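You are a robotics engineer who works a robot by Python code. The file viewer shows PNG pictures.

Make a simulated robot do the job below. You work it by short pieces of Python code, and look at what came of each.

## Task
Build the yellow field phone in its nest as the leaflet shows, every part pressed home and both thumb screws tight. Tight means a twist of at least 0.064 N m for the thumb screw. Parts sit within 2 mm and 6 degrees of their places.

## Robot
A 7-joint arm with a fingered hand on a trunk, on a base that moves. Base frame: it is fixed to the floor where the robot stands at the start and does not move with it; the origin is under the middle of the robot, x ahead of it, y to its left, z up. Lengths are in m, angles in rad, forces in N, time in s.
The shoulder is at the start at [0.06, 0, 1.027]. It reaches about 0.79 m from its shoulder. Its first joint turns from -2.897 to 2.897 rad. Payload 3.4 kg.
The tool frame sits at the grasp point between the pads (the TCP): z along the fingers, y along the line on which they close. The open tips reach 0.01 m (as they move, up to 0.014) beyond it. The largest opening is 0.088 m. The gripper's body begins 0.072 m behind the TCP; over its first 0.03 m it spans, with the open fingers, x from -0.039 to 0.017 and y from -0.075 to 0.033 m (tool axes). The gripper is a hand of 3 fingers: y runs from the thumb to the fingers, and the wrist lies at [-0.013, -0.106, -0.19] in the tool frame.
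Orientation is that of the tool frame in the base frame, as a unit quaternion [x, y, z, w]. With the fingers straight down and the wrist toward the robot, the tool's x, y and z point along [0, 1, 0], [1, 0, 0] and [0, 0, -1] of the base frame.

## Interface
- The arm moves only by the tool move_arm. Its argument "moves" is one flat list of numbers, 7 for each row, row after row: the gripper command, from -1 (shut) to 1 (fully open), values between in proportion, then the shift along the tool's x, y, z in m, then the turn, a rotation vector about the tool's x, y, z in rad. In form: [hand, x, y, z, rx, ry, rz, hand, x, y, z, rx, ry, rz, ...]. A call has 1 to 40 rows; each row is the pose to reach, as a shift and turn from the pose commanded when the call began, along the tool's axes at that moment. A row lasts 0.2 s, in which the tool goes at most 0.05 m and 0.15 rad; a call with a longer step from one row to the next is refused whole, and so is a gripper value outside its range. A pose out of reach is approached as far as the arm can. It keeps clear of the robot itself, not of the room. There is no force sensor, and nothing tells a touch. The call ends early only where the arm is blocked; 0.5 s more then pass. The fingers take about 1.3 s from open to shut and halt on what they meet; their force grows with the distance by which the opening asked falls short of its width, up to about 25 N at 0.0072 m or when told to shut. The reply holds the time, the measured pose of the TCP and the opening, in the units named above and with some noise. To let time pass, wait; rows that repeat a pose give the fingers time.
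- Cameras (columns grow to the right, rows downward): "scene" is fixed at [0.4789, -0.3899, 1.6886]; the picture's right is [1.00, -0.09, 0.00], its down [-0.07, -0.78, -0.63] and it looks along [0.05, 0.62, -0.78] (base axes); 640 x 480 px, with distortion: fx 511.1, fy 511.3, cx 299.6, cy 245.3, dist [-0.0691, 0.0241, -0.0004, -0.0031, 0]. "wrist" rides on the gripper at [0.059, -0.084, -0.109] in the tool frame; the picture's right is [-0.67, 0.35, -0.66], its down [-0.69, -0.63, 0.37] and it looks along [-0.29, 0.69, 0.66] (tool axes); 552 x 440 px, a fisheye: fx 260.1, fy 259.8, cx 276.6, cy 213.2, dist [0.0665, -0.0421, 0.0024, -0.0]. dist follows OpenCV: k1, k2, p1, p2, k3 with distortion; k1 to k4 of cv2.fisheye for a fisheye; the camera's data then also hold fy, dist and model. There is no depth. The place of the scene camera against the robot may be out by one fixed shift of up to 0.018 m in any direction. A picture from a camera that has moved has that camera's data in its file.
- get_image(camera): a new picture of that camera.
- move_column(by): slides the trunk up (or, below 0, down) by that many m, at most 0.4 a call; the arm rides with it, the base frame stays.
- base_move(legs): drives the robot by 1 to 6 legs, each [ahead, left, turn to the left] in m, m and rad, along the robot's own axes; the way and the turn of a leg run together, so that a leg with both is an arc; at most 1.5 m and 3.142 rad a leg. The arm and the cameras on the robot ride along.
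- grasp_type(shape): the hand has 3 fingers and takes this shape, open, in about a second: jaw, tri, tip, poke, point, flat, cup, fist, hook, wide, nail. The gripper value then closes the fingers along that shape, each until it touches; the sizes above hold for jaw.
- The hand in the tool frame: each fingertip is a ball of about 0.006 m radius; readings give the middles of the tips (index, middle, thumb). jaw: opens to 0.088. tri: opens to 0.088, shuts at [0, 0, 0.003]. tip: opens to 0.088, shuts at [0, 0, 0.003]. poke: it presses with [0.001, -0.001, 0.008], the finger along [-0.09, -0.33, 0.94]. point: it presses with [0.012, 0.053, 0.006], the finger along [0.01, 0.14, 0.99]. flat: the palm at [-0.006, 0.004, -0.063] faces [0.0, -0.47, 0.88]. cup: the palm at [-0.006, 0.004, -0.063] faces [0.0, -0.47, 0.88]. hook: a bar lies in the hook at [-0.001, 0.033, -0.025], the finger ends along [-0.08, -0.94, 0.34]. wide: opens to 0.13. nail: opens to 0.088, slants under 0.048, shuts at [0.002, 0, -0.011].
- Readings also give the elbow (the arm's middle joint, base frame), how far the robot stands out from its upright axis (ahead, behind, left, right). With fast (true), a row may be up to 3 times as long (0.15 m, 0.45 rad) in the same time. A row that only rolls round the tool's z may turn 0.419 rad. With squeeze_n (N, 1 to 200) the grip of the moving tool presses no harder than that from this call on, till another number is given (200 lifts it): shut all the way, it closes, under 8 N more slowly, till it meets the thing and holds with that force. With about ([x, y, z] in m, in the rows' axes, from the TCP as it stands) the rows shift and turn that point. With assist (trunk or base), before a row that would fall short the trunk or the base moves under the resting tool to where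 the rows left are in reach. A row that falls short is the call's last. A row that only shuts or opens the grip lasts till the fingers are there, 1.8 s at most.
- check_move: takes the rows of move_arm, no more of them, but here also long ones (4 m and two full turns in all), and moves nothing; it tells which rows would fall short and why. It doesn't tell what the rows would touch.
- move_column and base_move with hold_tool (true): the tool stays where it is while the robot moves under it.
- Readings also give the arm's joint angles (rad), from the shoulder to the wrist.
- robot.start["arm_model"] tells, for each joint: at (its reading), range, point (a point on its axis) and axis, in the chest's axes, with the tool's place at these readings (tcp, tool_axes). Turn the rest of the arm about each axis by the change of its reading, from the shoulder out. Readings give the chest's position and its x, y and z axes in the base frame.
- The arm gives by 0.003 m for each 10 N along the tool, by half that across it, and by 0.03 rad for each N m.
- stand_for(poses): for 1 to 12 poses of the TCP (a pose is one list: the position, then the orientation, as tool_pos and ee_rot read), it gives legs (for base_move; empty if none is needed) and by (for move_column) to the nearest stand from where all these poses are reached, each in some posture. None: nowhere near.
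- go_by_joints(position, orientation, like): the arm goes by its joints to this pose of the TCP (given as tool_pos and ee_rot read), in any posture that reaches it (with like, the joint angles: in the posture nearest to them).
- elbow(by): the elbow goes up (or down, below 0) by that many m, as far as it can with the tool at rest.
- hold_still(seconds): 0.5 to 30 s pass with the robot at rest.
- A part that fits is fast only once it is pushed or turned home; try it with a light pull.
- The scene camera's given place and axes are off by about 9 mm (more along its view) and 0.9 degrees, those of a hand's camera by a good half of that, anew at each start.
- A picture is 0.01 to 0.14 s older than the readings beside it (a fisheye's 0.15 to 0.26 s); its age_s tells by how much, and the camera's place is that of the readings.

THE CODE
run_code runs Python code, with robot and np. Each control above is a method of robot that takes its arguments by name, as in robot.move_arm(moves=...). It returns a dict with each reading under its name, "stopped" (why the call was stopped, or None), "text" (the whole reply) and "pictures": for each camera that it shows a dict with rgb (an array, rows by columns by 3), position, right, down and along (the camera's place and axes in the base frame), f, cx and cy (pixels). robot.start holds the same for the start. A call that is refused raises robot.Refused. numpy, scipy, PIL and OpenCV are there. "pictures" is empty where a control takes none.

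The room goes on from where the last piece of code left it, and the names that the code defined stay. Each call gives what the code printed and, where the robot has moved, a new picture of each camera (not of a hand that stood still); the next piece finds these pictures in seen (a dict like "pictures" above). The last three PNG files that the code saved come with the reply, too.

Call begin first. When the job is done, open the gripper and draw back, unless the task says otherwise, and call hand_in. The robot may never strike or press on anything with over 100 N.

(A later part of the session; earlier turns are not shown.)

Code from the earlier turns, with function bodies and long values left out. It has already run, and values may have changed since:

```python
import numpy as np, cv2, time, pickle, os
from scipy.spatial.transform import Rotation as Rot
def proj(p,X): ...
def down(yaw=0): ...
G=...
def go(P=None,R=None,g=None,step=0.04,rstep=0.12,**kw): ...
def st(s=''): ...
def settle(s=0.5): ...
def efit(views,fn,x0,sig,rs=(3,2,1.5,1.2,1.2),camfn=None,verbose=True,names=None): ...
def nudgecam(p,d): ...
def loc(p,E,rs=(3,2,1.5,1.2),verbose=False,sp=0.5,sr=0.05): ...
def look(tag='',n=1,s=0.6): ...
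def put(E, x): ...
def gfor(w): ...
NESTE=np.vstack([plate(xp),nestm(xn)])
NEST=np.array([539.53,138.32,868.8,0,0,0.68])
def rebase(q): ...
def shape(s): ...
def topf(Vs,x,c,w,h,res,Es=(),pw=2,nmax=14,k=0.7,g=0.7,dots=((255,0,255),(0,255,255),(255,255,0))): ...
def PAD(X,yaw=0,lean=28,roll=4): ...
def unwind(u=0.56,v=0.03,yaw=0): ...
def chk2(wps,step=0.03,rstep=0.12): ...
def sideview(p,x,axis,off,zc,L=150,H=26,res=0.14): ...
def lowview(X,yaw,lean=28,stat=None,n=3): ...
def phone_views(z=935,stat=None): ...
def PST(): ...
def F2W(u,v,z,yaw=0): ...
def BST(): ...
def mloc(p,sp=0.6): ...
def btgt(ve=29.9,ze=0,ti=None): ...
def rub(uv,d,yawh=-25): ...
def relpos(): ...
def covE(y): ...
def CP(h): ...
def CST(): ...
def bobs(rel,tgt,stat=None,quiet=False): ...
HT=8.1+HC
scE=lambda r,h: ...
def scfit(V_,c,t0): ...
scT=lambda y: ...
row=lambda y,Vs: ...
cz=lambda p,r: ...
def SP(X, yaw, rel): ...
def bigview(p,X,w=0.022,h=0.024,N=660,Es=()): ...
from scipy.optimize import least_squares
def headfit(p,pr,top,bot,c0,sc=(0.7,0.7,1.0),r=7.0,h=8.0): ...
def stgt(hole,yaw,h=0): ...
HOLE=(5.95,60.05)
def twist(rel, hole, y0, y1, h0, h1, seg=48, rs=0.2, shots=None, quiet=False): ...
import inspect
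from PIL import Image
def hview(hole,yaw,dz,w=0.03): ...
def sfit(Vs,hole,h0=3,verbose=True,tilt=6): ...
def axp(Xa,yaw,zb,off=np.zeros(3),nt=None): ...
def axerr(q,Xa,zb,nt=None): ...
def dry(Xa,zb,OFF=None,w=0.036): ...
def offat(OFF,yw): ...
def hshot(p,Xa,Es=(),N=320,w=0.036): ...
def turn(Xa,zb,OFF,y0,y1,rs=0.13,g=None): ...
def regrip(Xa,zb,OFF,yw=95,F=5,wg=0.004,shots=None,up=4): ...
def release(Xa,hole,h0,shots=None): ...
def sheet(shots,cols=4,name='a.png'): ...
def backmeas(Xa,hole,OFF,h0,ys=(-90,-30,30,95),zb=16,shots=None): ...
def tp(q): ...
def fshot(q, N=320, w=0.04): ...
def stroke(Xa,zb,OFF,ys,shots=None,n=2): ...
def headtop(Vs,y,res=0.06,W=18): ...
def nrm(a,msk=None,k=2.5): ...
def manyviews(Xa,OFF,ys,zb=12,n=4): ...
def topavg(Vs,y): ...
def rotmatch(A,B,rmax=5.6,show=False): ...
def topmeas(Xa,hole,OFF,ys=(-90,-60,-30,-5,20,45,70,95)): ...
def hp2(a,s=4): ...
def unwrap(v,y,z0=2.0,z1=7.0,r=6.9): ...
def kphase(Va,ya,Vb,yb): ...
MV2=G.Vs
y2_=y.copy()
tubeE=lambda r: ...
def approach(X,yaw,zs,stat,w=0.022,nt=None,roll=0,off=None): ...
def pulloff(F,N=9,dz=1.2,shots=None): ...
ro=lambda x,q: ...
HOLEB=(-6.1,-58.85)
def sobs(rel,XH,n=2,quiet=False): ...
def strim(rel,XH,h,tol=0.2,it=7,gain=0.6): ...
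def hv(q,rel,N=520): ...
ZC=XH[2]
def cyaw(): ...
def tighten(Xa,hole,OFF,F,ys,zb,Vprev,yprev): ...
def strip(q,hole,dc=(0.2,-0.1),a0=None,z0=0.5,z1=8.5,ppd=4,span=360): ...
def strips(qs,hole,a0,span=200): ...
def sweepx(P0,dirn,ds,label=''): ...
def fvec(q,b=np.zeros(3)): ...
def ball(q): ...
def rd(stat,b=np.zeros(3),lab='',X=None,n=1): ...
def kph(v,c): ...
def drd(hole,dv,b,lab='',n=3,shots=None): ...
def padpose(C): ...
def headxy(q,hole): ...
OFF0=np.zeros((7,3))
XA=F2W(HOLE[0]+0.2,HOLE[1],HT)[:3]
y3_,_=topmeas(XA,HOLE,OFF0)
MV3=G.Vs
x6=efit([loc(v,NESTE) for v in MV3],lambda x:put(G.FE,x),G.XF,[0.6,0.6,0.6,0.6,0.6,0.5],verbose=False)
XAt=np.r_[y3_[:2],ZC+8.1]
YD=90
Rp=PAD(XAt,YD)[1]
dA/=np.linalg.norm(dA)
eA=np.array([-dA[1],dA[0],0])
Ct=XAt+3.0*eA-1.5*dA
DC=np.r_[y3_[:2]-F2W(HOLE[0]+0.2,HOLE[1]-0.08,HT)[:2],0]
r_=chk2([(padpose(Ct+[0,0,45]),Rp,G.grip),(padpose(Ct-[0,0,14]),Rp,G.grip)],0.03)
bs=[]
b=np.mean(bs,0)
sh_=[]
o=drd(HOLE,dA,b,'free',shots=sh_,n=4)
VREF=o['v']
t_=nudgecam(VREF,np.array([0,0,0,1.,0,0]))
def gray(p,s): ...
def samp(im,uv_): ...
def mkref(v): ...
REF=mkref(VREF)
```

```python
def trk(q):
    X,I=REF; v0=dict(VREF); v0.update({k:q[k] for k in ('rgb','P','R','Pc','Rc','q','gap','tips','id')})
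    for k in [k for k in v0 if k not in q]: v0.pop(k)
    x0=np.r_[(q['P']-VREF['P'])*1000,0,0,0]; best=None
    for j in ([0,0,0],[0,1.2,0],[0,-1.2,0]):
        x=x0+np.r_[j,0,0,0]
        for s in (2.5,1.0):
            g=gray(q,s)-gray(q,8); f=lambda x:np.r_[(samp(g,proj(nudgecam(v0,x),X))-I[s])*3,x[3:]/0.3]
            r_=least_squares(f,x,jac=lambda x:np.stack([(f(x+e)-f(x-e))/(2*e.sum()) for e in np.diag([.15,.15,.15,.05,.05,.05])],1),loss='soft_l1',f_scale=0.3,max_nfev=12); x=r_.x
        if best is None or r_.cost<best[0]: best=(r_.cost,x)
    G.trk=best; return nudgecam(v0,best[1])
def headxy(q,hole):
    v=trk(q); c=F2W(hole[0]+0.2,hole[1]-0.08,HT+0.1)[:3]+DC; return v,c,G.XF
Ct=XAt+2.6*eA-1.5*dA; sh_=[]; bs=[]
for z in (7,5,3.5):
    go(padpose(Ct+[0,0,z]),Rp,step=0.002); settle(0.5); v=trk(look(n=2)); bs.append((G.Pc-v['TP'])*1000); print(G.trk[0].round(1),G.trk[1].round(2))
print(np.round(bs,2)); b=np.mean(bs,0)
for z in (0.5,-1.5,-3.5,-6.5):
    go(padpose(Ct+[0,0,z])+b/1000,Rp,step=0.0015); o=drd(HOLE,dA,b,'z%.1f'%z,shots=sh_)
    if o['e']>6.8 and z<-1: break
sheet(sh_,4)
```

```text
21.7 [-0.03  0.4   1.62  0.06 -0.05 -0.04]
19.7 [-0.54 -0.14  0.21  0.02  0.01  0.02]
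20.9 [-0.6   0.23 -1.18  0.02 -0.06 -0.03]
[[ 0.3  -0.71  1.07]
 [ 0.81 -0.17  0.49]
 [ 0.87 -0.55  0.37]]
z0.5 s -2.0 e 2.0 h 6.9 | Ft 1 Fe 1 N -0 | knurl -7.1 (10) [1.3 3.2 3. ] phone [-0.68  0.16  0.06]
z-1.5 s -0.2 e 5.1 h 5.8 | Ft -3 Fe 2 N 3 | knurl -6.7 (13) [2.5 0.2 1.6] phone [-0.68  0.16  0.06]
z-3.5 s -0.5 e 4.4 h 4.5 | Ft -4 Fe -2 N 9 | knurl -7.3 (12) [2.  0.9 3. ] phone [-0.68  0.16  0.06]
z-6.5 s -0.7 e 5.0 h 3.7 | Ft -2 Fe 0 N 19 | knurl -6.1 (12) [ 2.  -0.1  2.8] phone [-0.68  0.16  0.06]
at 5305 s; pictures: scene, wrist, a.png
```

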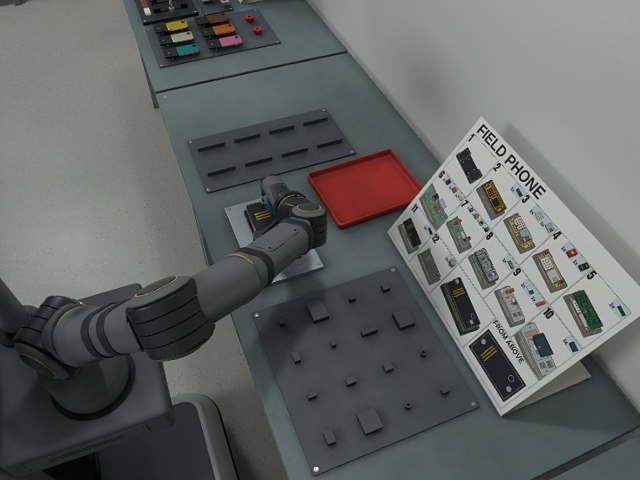

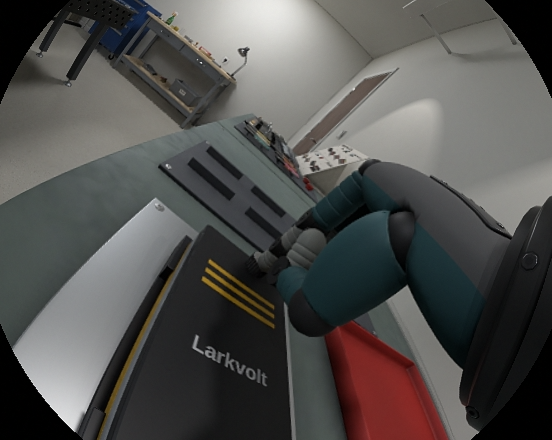

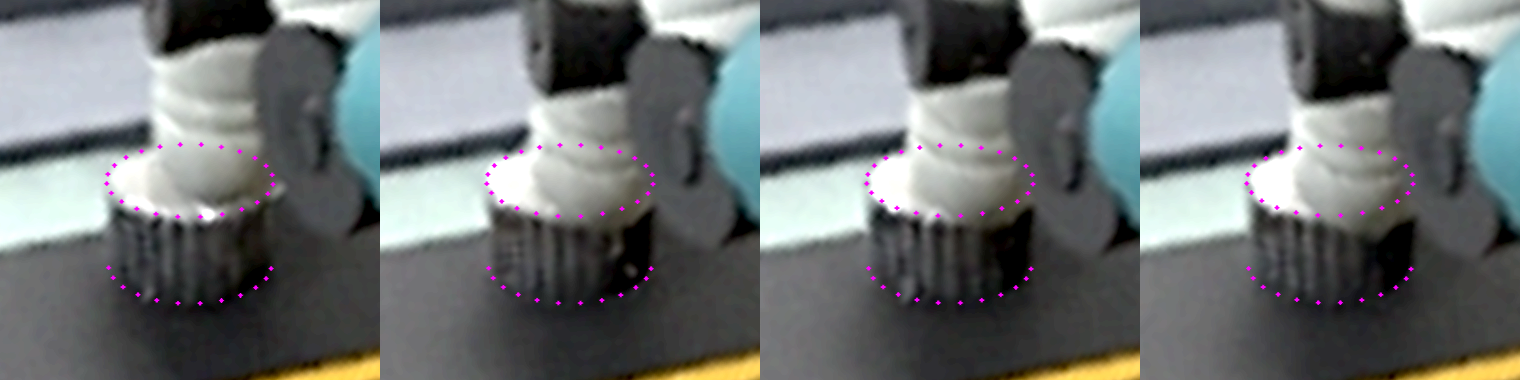

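```python
sh_=[]; ok_=True
for z in (-9.5,-12):
    go(padpose(Ct+[0,0,z])+b/1000,Rp,step=0.0015); o=drd(HOLE,dA,b,'z%.1f'%z,shots=sh_)
    if o['e']>6.6: ok_=False; break
P0=G.Pc.copy(); inw=0.0
if ok_:
    for k in range(1,8):
        inw+=float(np.clip(0.5*(o['e']-5.0),0,0.6))
        go(P0+(1.2*k*dA-inw*eA-[0,0,min(0.4*k,1.2)])/1000,Rp,step=0.0012); o=drd(HOLE,dA,b,'d%.1f'%(1.2*k),shots=sh_); print('   T %.3f'%(o['Ft']*o['e']/1000))
        if o['Ft']*o['e']>=110 or o['Ft']>26 or o['s']>2.5 or o['h']<1.8 or o['e']>6.8: break
sheet(sh_,4)
```

```text
z-9.5 s -1.2 e 4.8 h 4.4 | Ft -6 Fe -14 N 27 | knurl -6.7 (14) [1.1 2.7 2.7] phone [-0.68  0.16  0.06]
z-12.0 s -0.7 e 4.4 h 4.7 | Ft -6 Fe -20 N 35 | knurl -5.5 (12) [1.5 4.  2.8] phone [-0.68  0.16  0.06]
d1.2 s -0.7 e 4.3 h 4.7 | Ft 1 Fe -19 N 37 | knurl -7.0 (14) [1.5 4.  2.8] phone [-0.68  0.16  0.06]
   T 0.005
d2.4 s -0.6 e 4.3 h 4.7 | Ft 8 Fe -19 N 38 | knurl -7.4 (13) [1.5 4.  2.8] phone [-0.68  0.16  0.06]
   T 0.036
d3.6 s -1.7 e 4.0 h 3.1 | Ft 15 Fe -23 N 39 | knurl -6.7 (13) [0.1 4.1 4.3] phone [-0.68  0.16  0.06]
   T 0.061
d4.8 s -1.3 e 4.0 h 4.2 | Ft 22 Fe -21 N 39 | knurl -6.5 (13) [0.4 4.3 3.3] phone [-0.68  0.16  0.06]
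   T 0.089
d6.0 s 0.4 e 5.2 h 3.6 | Ft 27 Fe -19 N 40 | knurl -7.2 (11) [1.7 2.7 3.2] phone [-0.68  0.16  0.06]
   T 0.143
at 5319 s; pictures: scene, wrist, a.png
```

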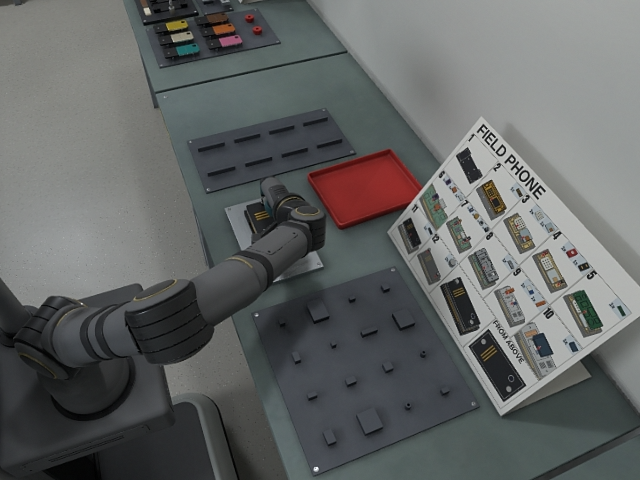

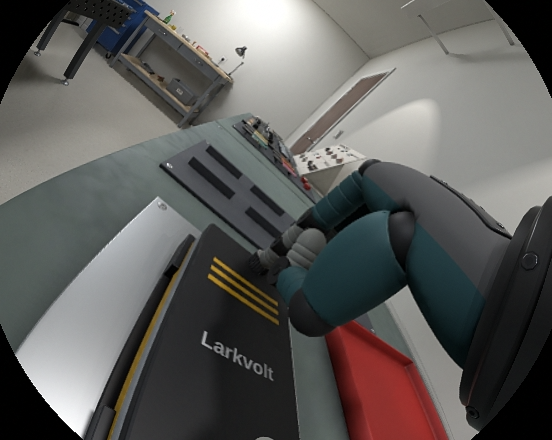

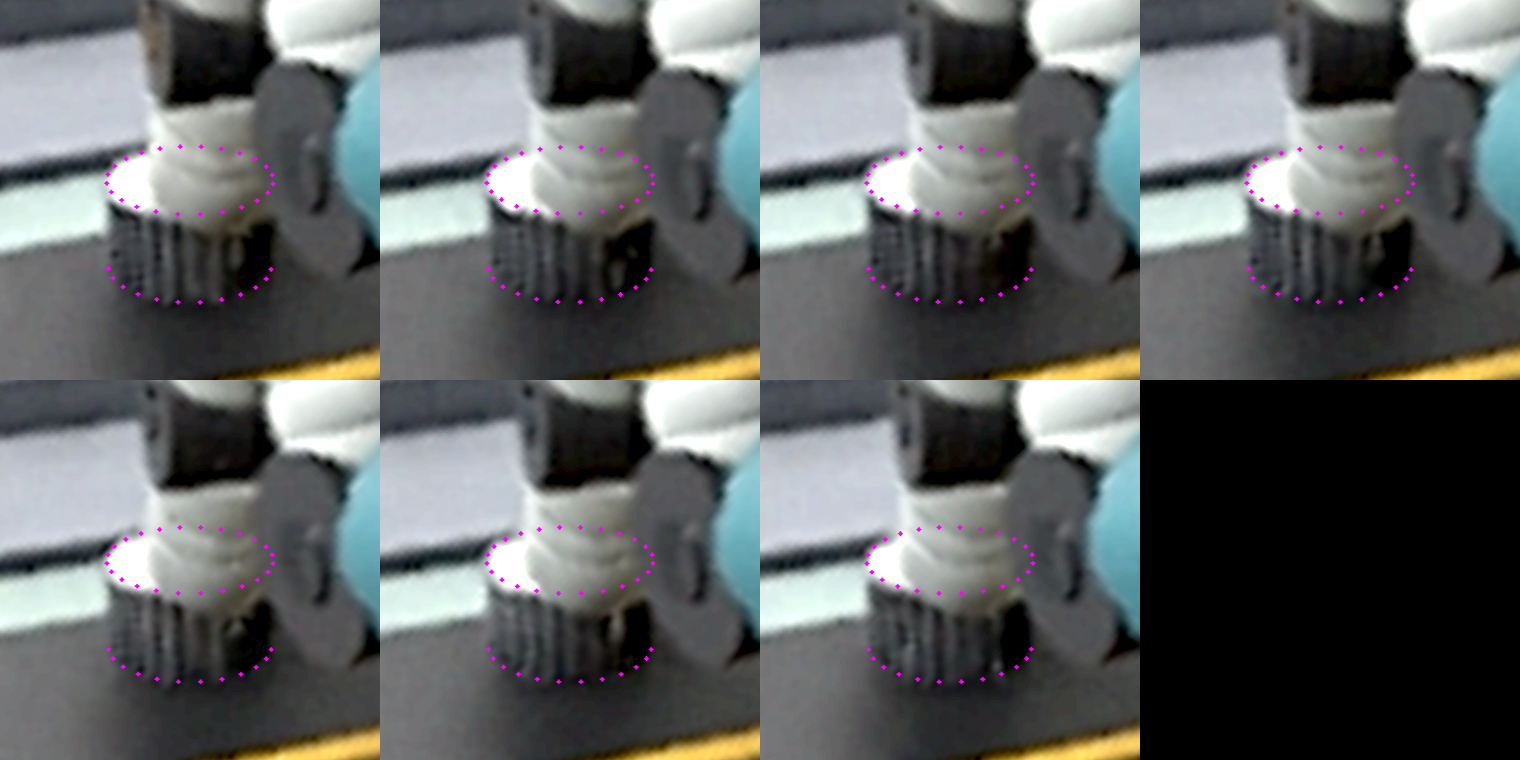

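```python
sh_=[]
go(P0+(7.2*dA-inw*eA-[0,0,1.2])/1000,Rp,step=0.0012); o=drd(HOLE,dA,b,'d7.2',shots=sh_)
go(P0+(2.5*dA-inw*eA-[0,0,1.2])/1000,Rp,step=0.002); o=drd(HOLE,dA,b,'eased',shots=sh_)
go(G.Pc+[0,0,0.008],step=0.002); go(G.Pc+[0,0,0.011],step=0.003); o=drd(HOLE,dA,b,'free',shots=sh_); G.errmax=9
sheet(sh_,3)
```

```text
d7.2 s 0.8 e 4.8 h 3.7 | Ft 33 Fe -16 N 40 | knurl -5.5 (14) [1.7 2.7 3.2] phone [-0.68  0.16  0.06]
eased s 0.3 e 3.8 h 3.9 | Ft 4 Fe -11 N 41 | knurl -6.2 (11) [1.5 2.9 3.3] phone [-0.68  0.16  0.06]
free s 1.1 e 3.3 h 11.8 | Ft -0 Fe 4 N 2 | knurl -6.9 (10) [1.6 1.1 3. ] phone [-0.68  0.16  0.06]
at 5327 s; pictures: scene, wrist, a.png
```

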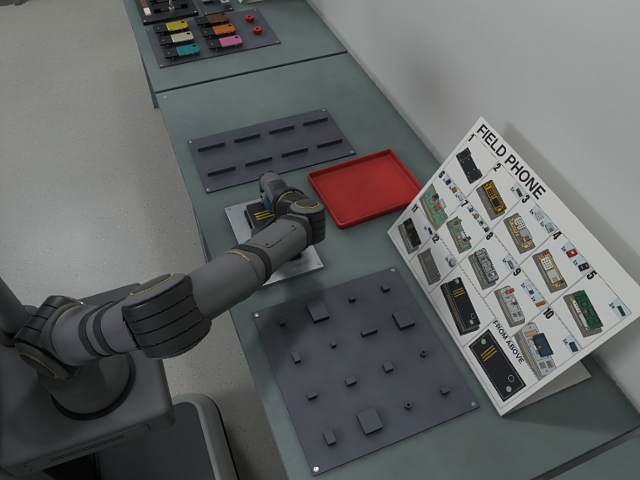

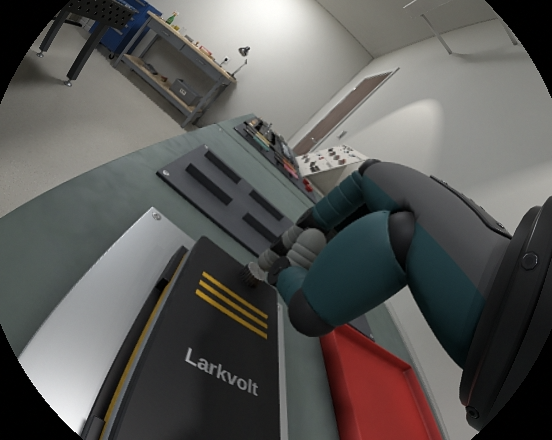

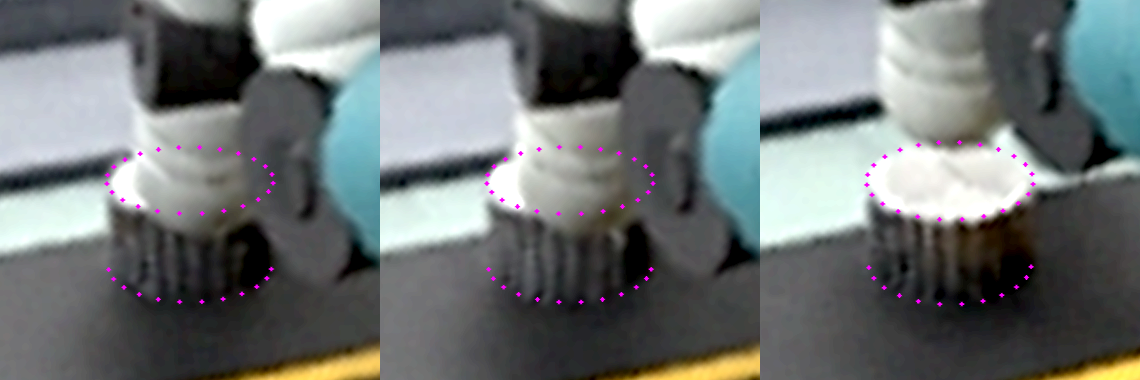

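```python
go(G.Pc+[0,0,0.06],step=0.015); shape('jaw'); go(G.Pc+[0,0,0.01],down(90),rstep=0.1); unwind(); settle(0.5); rebase(loc(look(n=2),PST()))
go([0.545,0.1,0.97]); FV_=phone_views(950); print(len(FV_))
x6=efit(FV_,lambda x:put(G.FE,x),G.XF,[0.6,0.6,0.6,0.6,0.6,0.5],verbose=False); print('cover vs nest',(x6-NEST).round(2),G.fit['n'],round(G.fit['inl'],2)); G.XF[[0,1,5]]=x6[[0,1,5]]
sfit(FV_,HOLE,0); sfit(FV_,HOLEB,0)
rows_=[]
for ax,off in ((0,-32),(0,32),(1,-70),(1,70)):
    c_=[sideview(v,G.XF,ax,off,884,L=170,H=44,res=0.14) for v in FV_]; c_=[c for c in c_ if c[1]>15]
    if c_: c_.sort(key=lambda c:-c[1]); rows_.append(c_[0][0]); print(ax,off,round(c_[0][1]))
Image.fromarray(np.vstack(rows_)).save('a.png')
xt=G.XF.copy(); xt[2]=ZC
Image.fromarray(topf(FV_,xt,(0,0,0),110,170,0.2)).save('b.png') if True else None
```

```text
joints P [0.5598 0.0304 1.1004] err mm [-0.2  0.4  0.4] deg [ 0.23 -0.11 -0.01] gap 0.0878 q [ 0.02 -0.13  0.16  1.92 -0.1   0.71  0.21]
 P [0.5583 0.0318 0.9609] err mm [-1.7  1.8  0.9] deg [-0.27 -0.21 -0.17] gap 0.0878 q [ 0.02 -0.09  0.18  2.07 -0.18  0.52  0.29]
8
cover vs nest [-0.48  0.41  9.22  0.25  0.23  0.06] 842 0.74
head bottom [ 0.54  0.75 -0.41] tilt [ 1.8 -2. ] 227 0.5
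head bottom [ 0.15 -0.78 -0.94] tilt [0.2 0.4] 228 0.51
Traceback (most recent call last):
  File "code334", line 9, in <module>
    Image.fromarray(np.vstack(rows_)).save('a.png')
                    ~~~~~~~~~^^^^^^^
ValueError: need at least one array to concatenate
at 5363 s; pictures: scene, wrist
```

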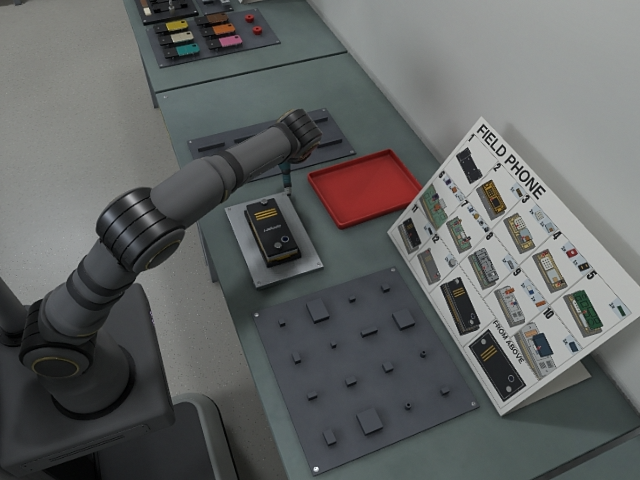

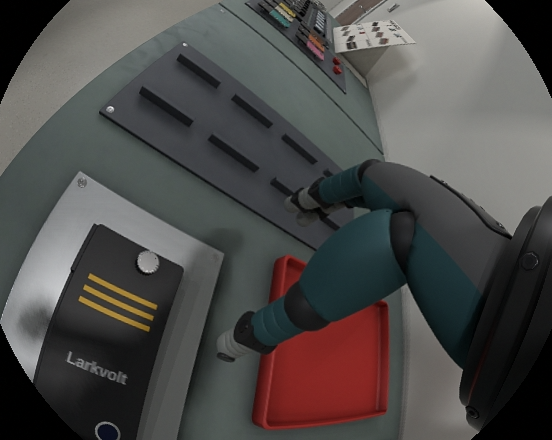

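```python
go(G.Pc+[0,0,0.03]); go([0.56,0.08,0.98],down(0),rstep=0.12); unwind(); go(g=gfor(0.03))
LV_=[lowview([545,150,935],-25,stat=PST()),lowview([560,120,935],-25,stat=PST())]; LV_=[v for v in LV_ if v is not None]
rows_=[]
for v in LV_:
    a_,ang=sideview(v,G.XF,0,-31,884,L=170,H=50,res=0.14); rows_.append(a_); print(round(ang))
Image.fromarray(np.vstack(rows_)).save('a.png')
go(G.Pc+[0,0,0.05]); go([0.50,0.05,1.05],down(0),g=1,rstep=0.1); go([0.45,0.0,1.12],down(0)); settle(1.0); st()
s_now=robot.get_image(camera='scene')['pictures']['scene']['rgb']; s_0=robot.start['pictures']['scene']['rgb']
Image.fromarray(cv2.resize(np.hstack([s_0,s_now]),None,fx=1.3,fy=1.3,interpolation=cv2.INTER_CUBIC)).save('b.png')
```

```text
joints P [0.5609 0.0307 1.1   ] err mm [ 0.9  0.7 -0. ] deg [-0.25 -0.05  0.15] gap 0.0878 q [ 0.01 -0.13  0.15  1.92 -0.11  0.72  0.21]
 P [0.5583 0.0295 0.9592] err mm [-1.7 -0.5 -0.8] deg [0.34 0.12 0.15] gap 0.0878 q [-0.1  -0.08  0.05  2.07 -0.17  0.52  0.27]
17
13
 P [0.4482 0.0009 1.118 ] err mm [-1.8  0.9 -2. ] deg [ 0.16 -0.02  0.15] gap 0.0831 q [-0.32 -0.54 -0.13  1.94 -0.2   1.1   0.22]
at 5390 s; pictures: scene, wrist, a.png, b.png
```

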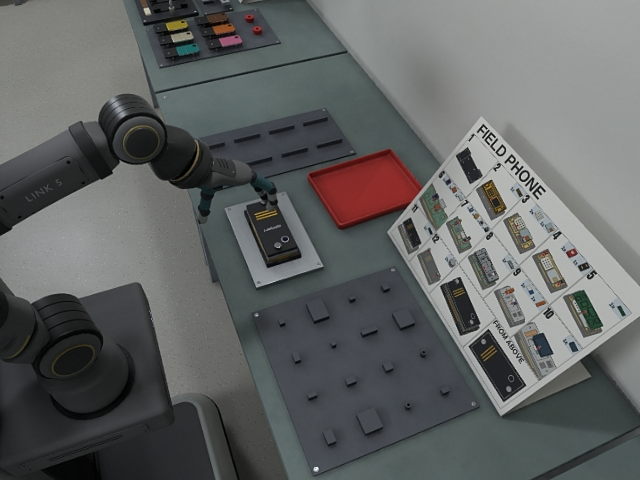

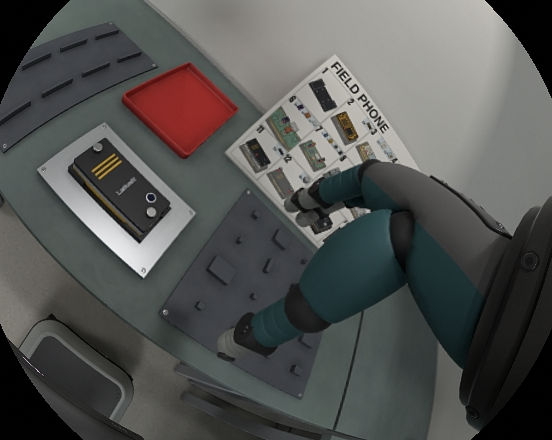

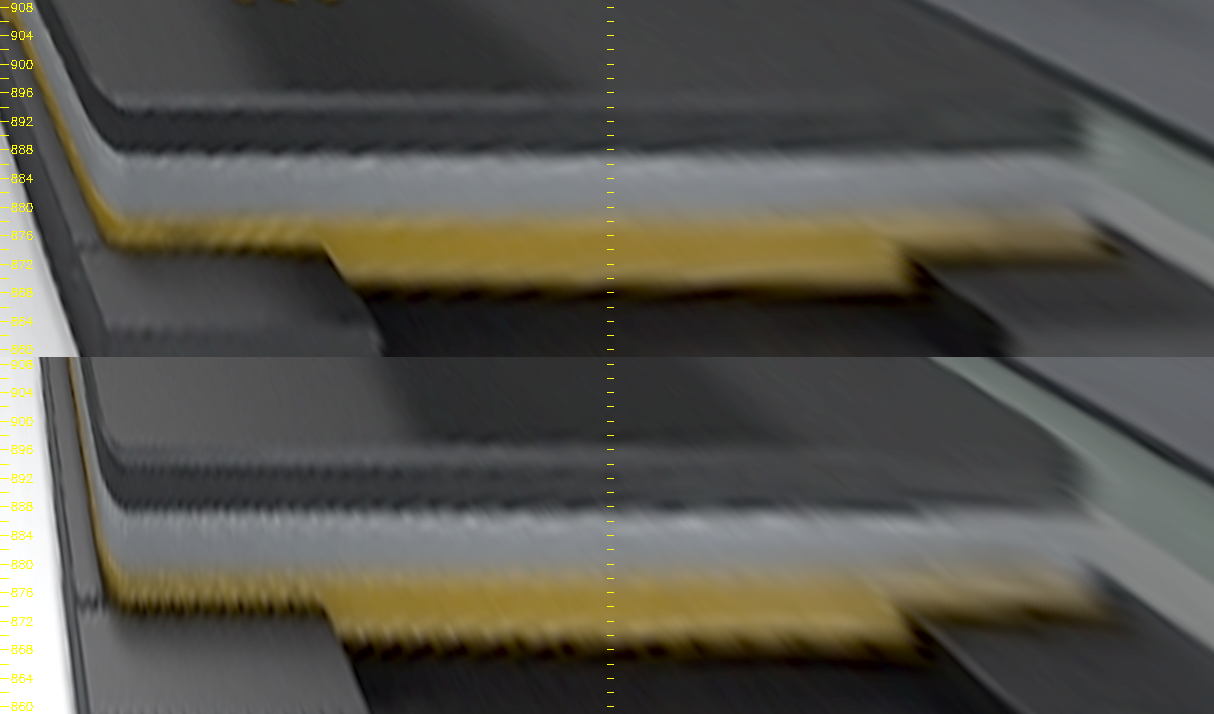

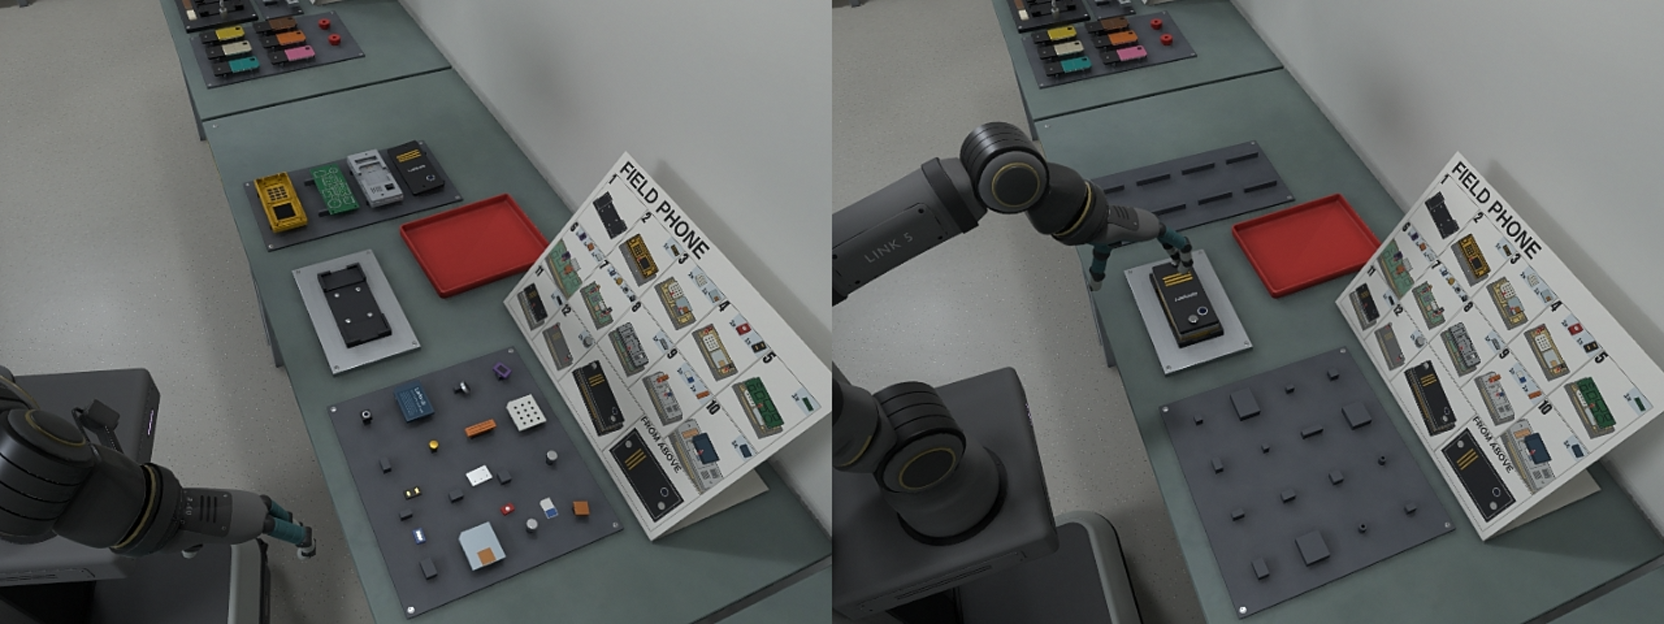

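Request:
hand_in()

```text
Handed in.
```

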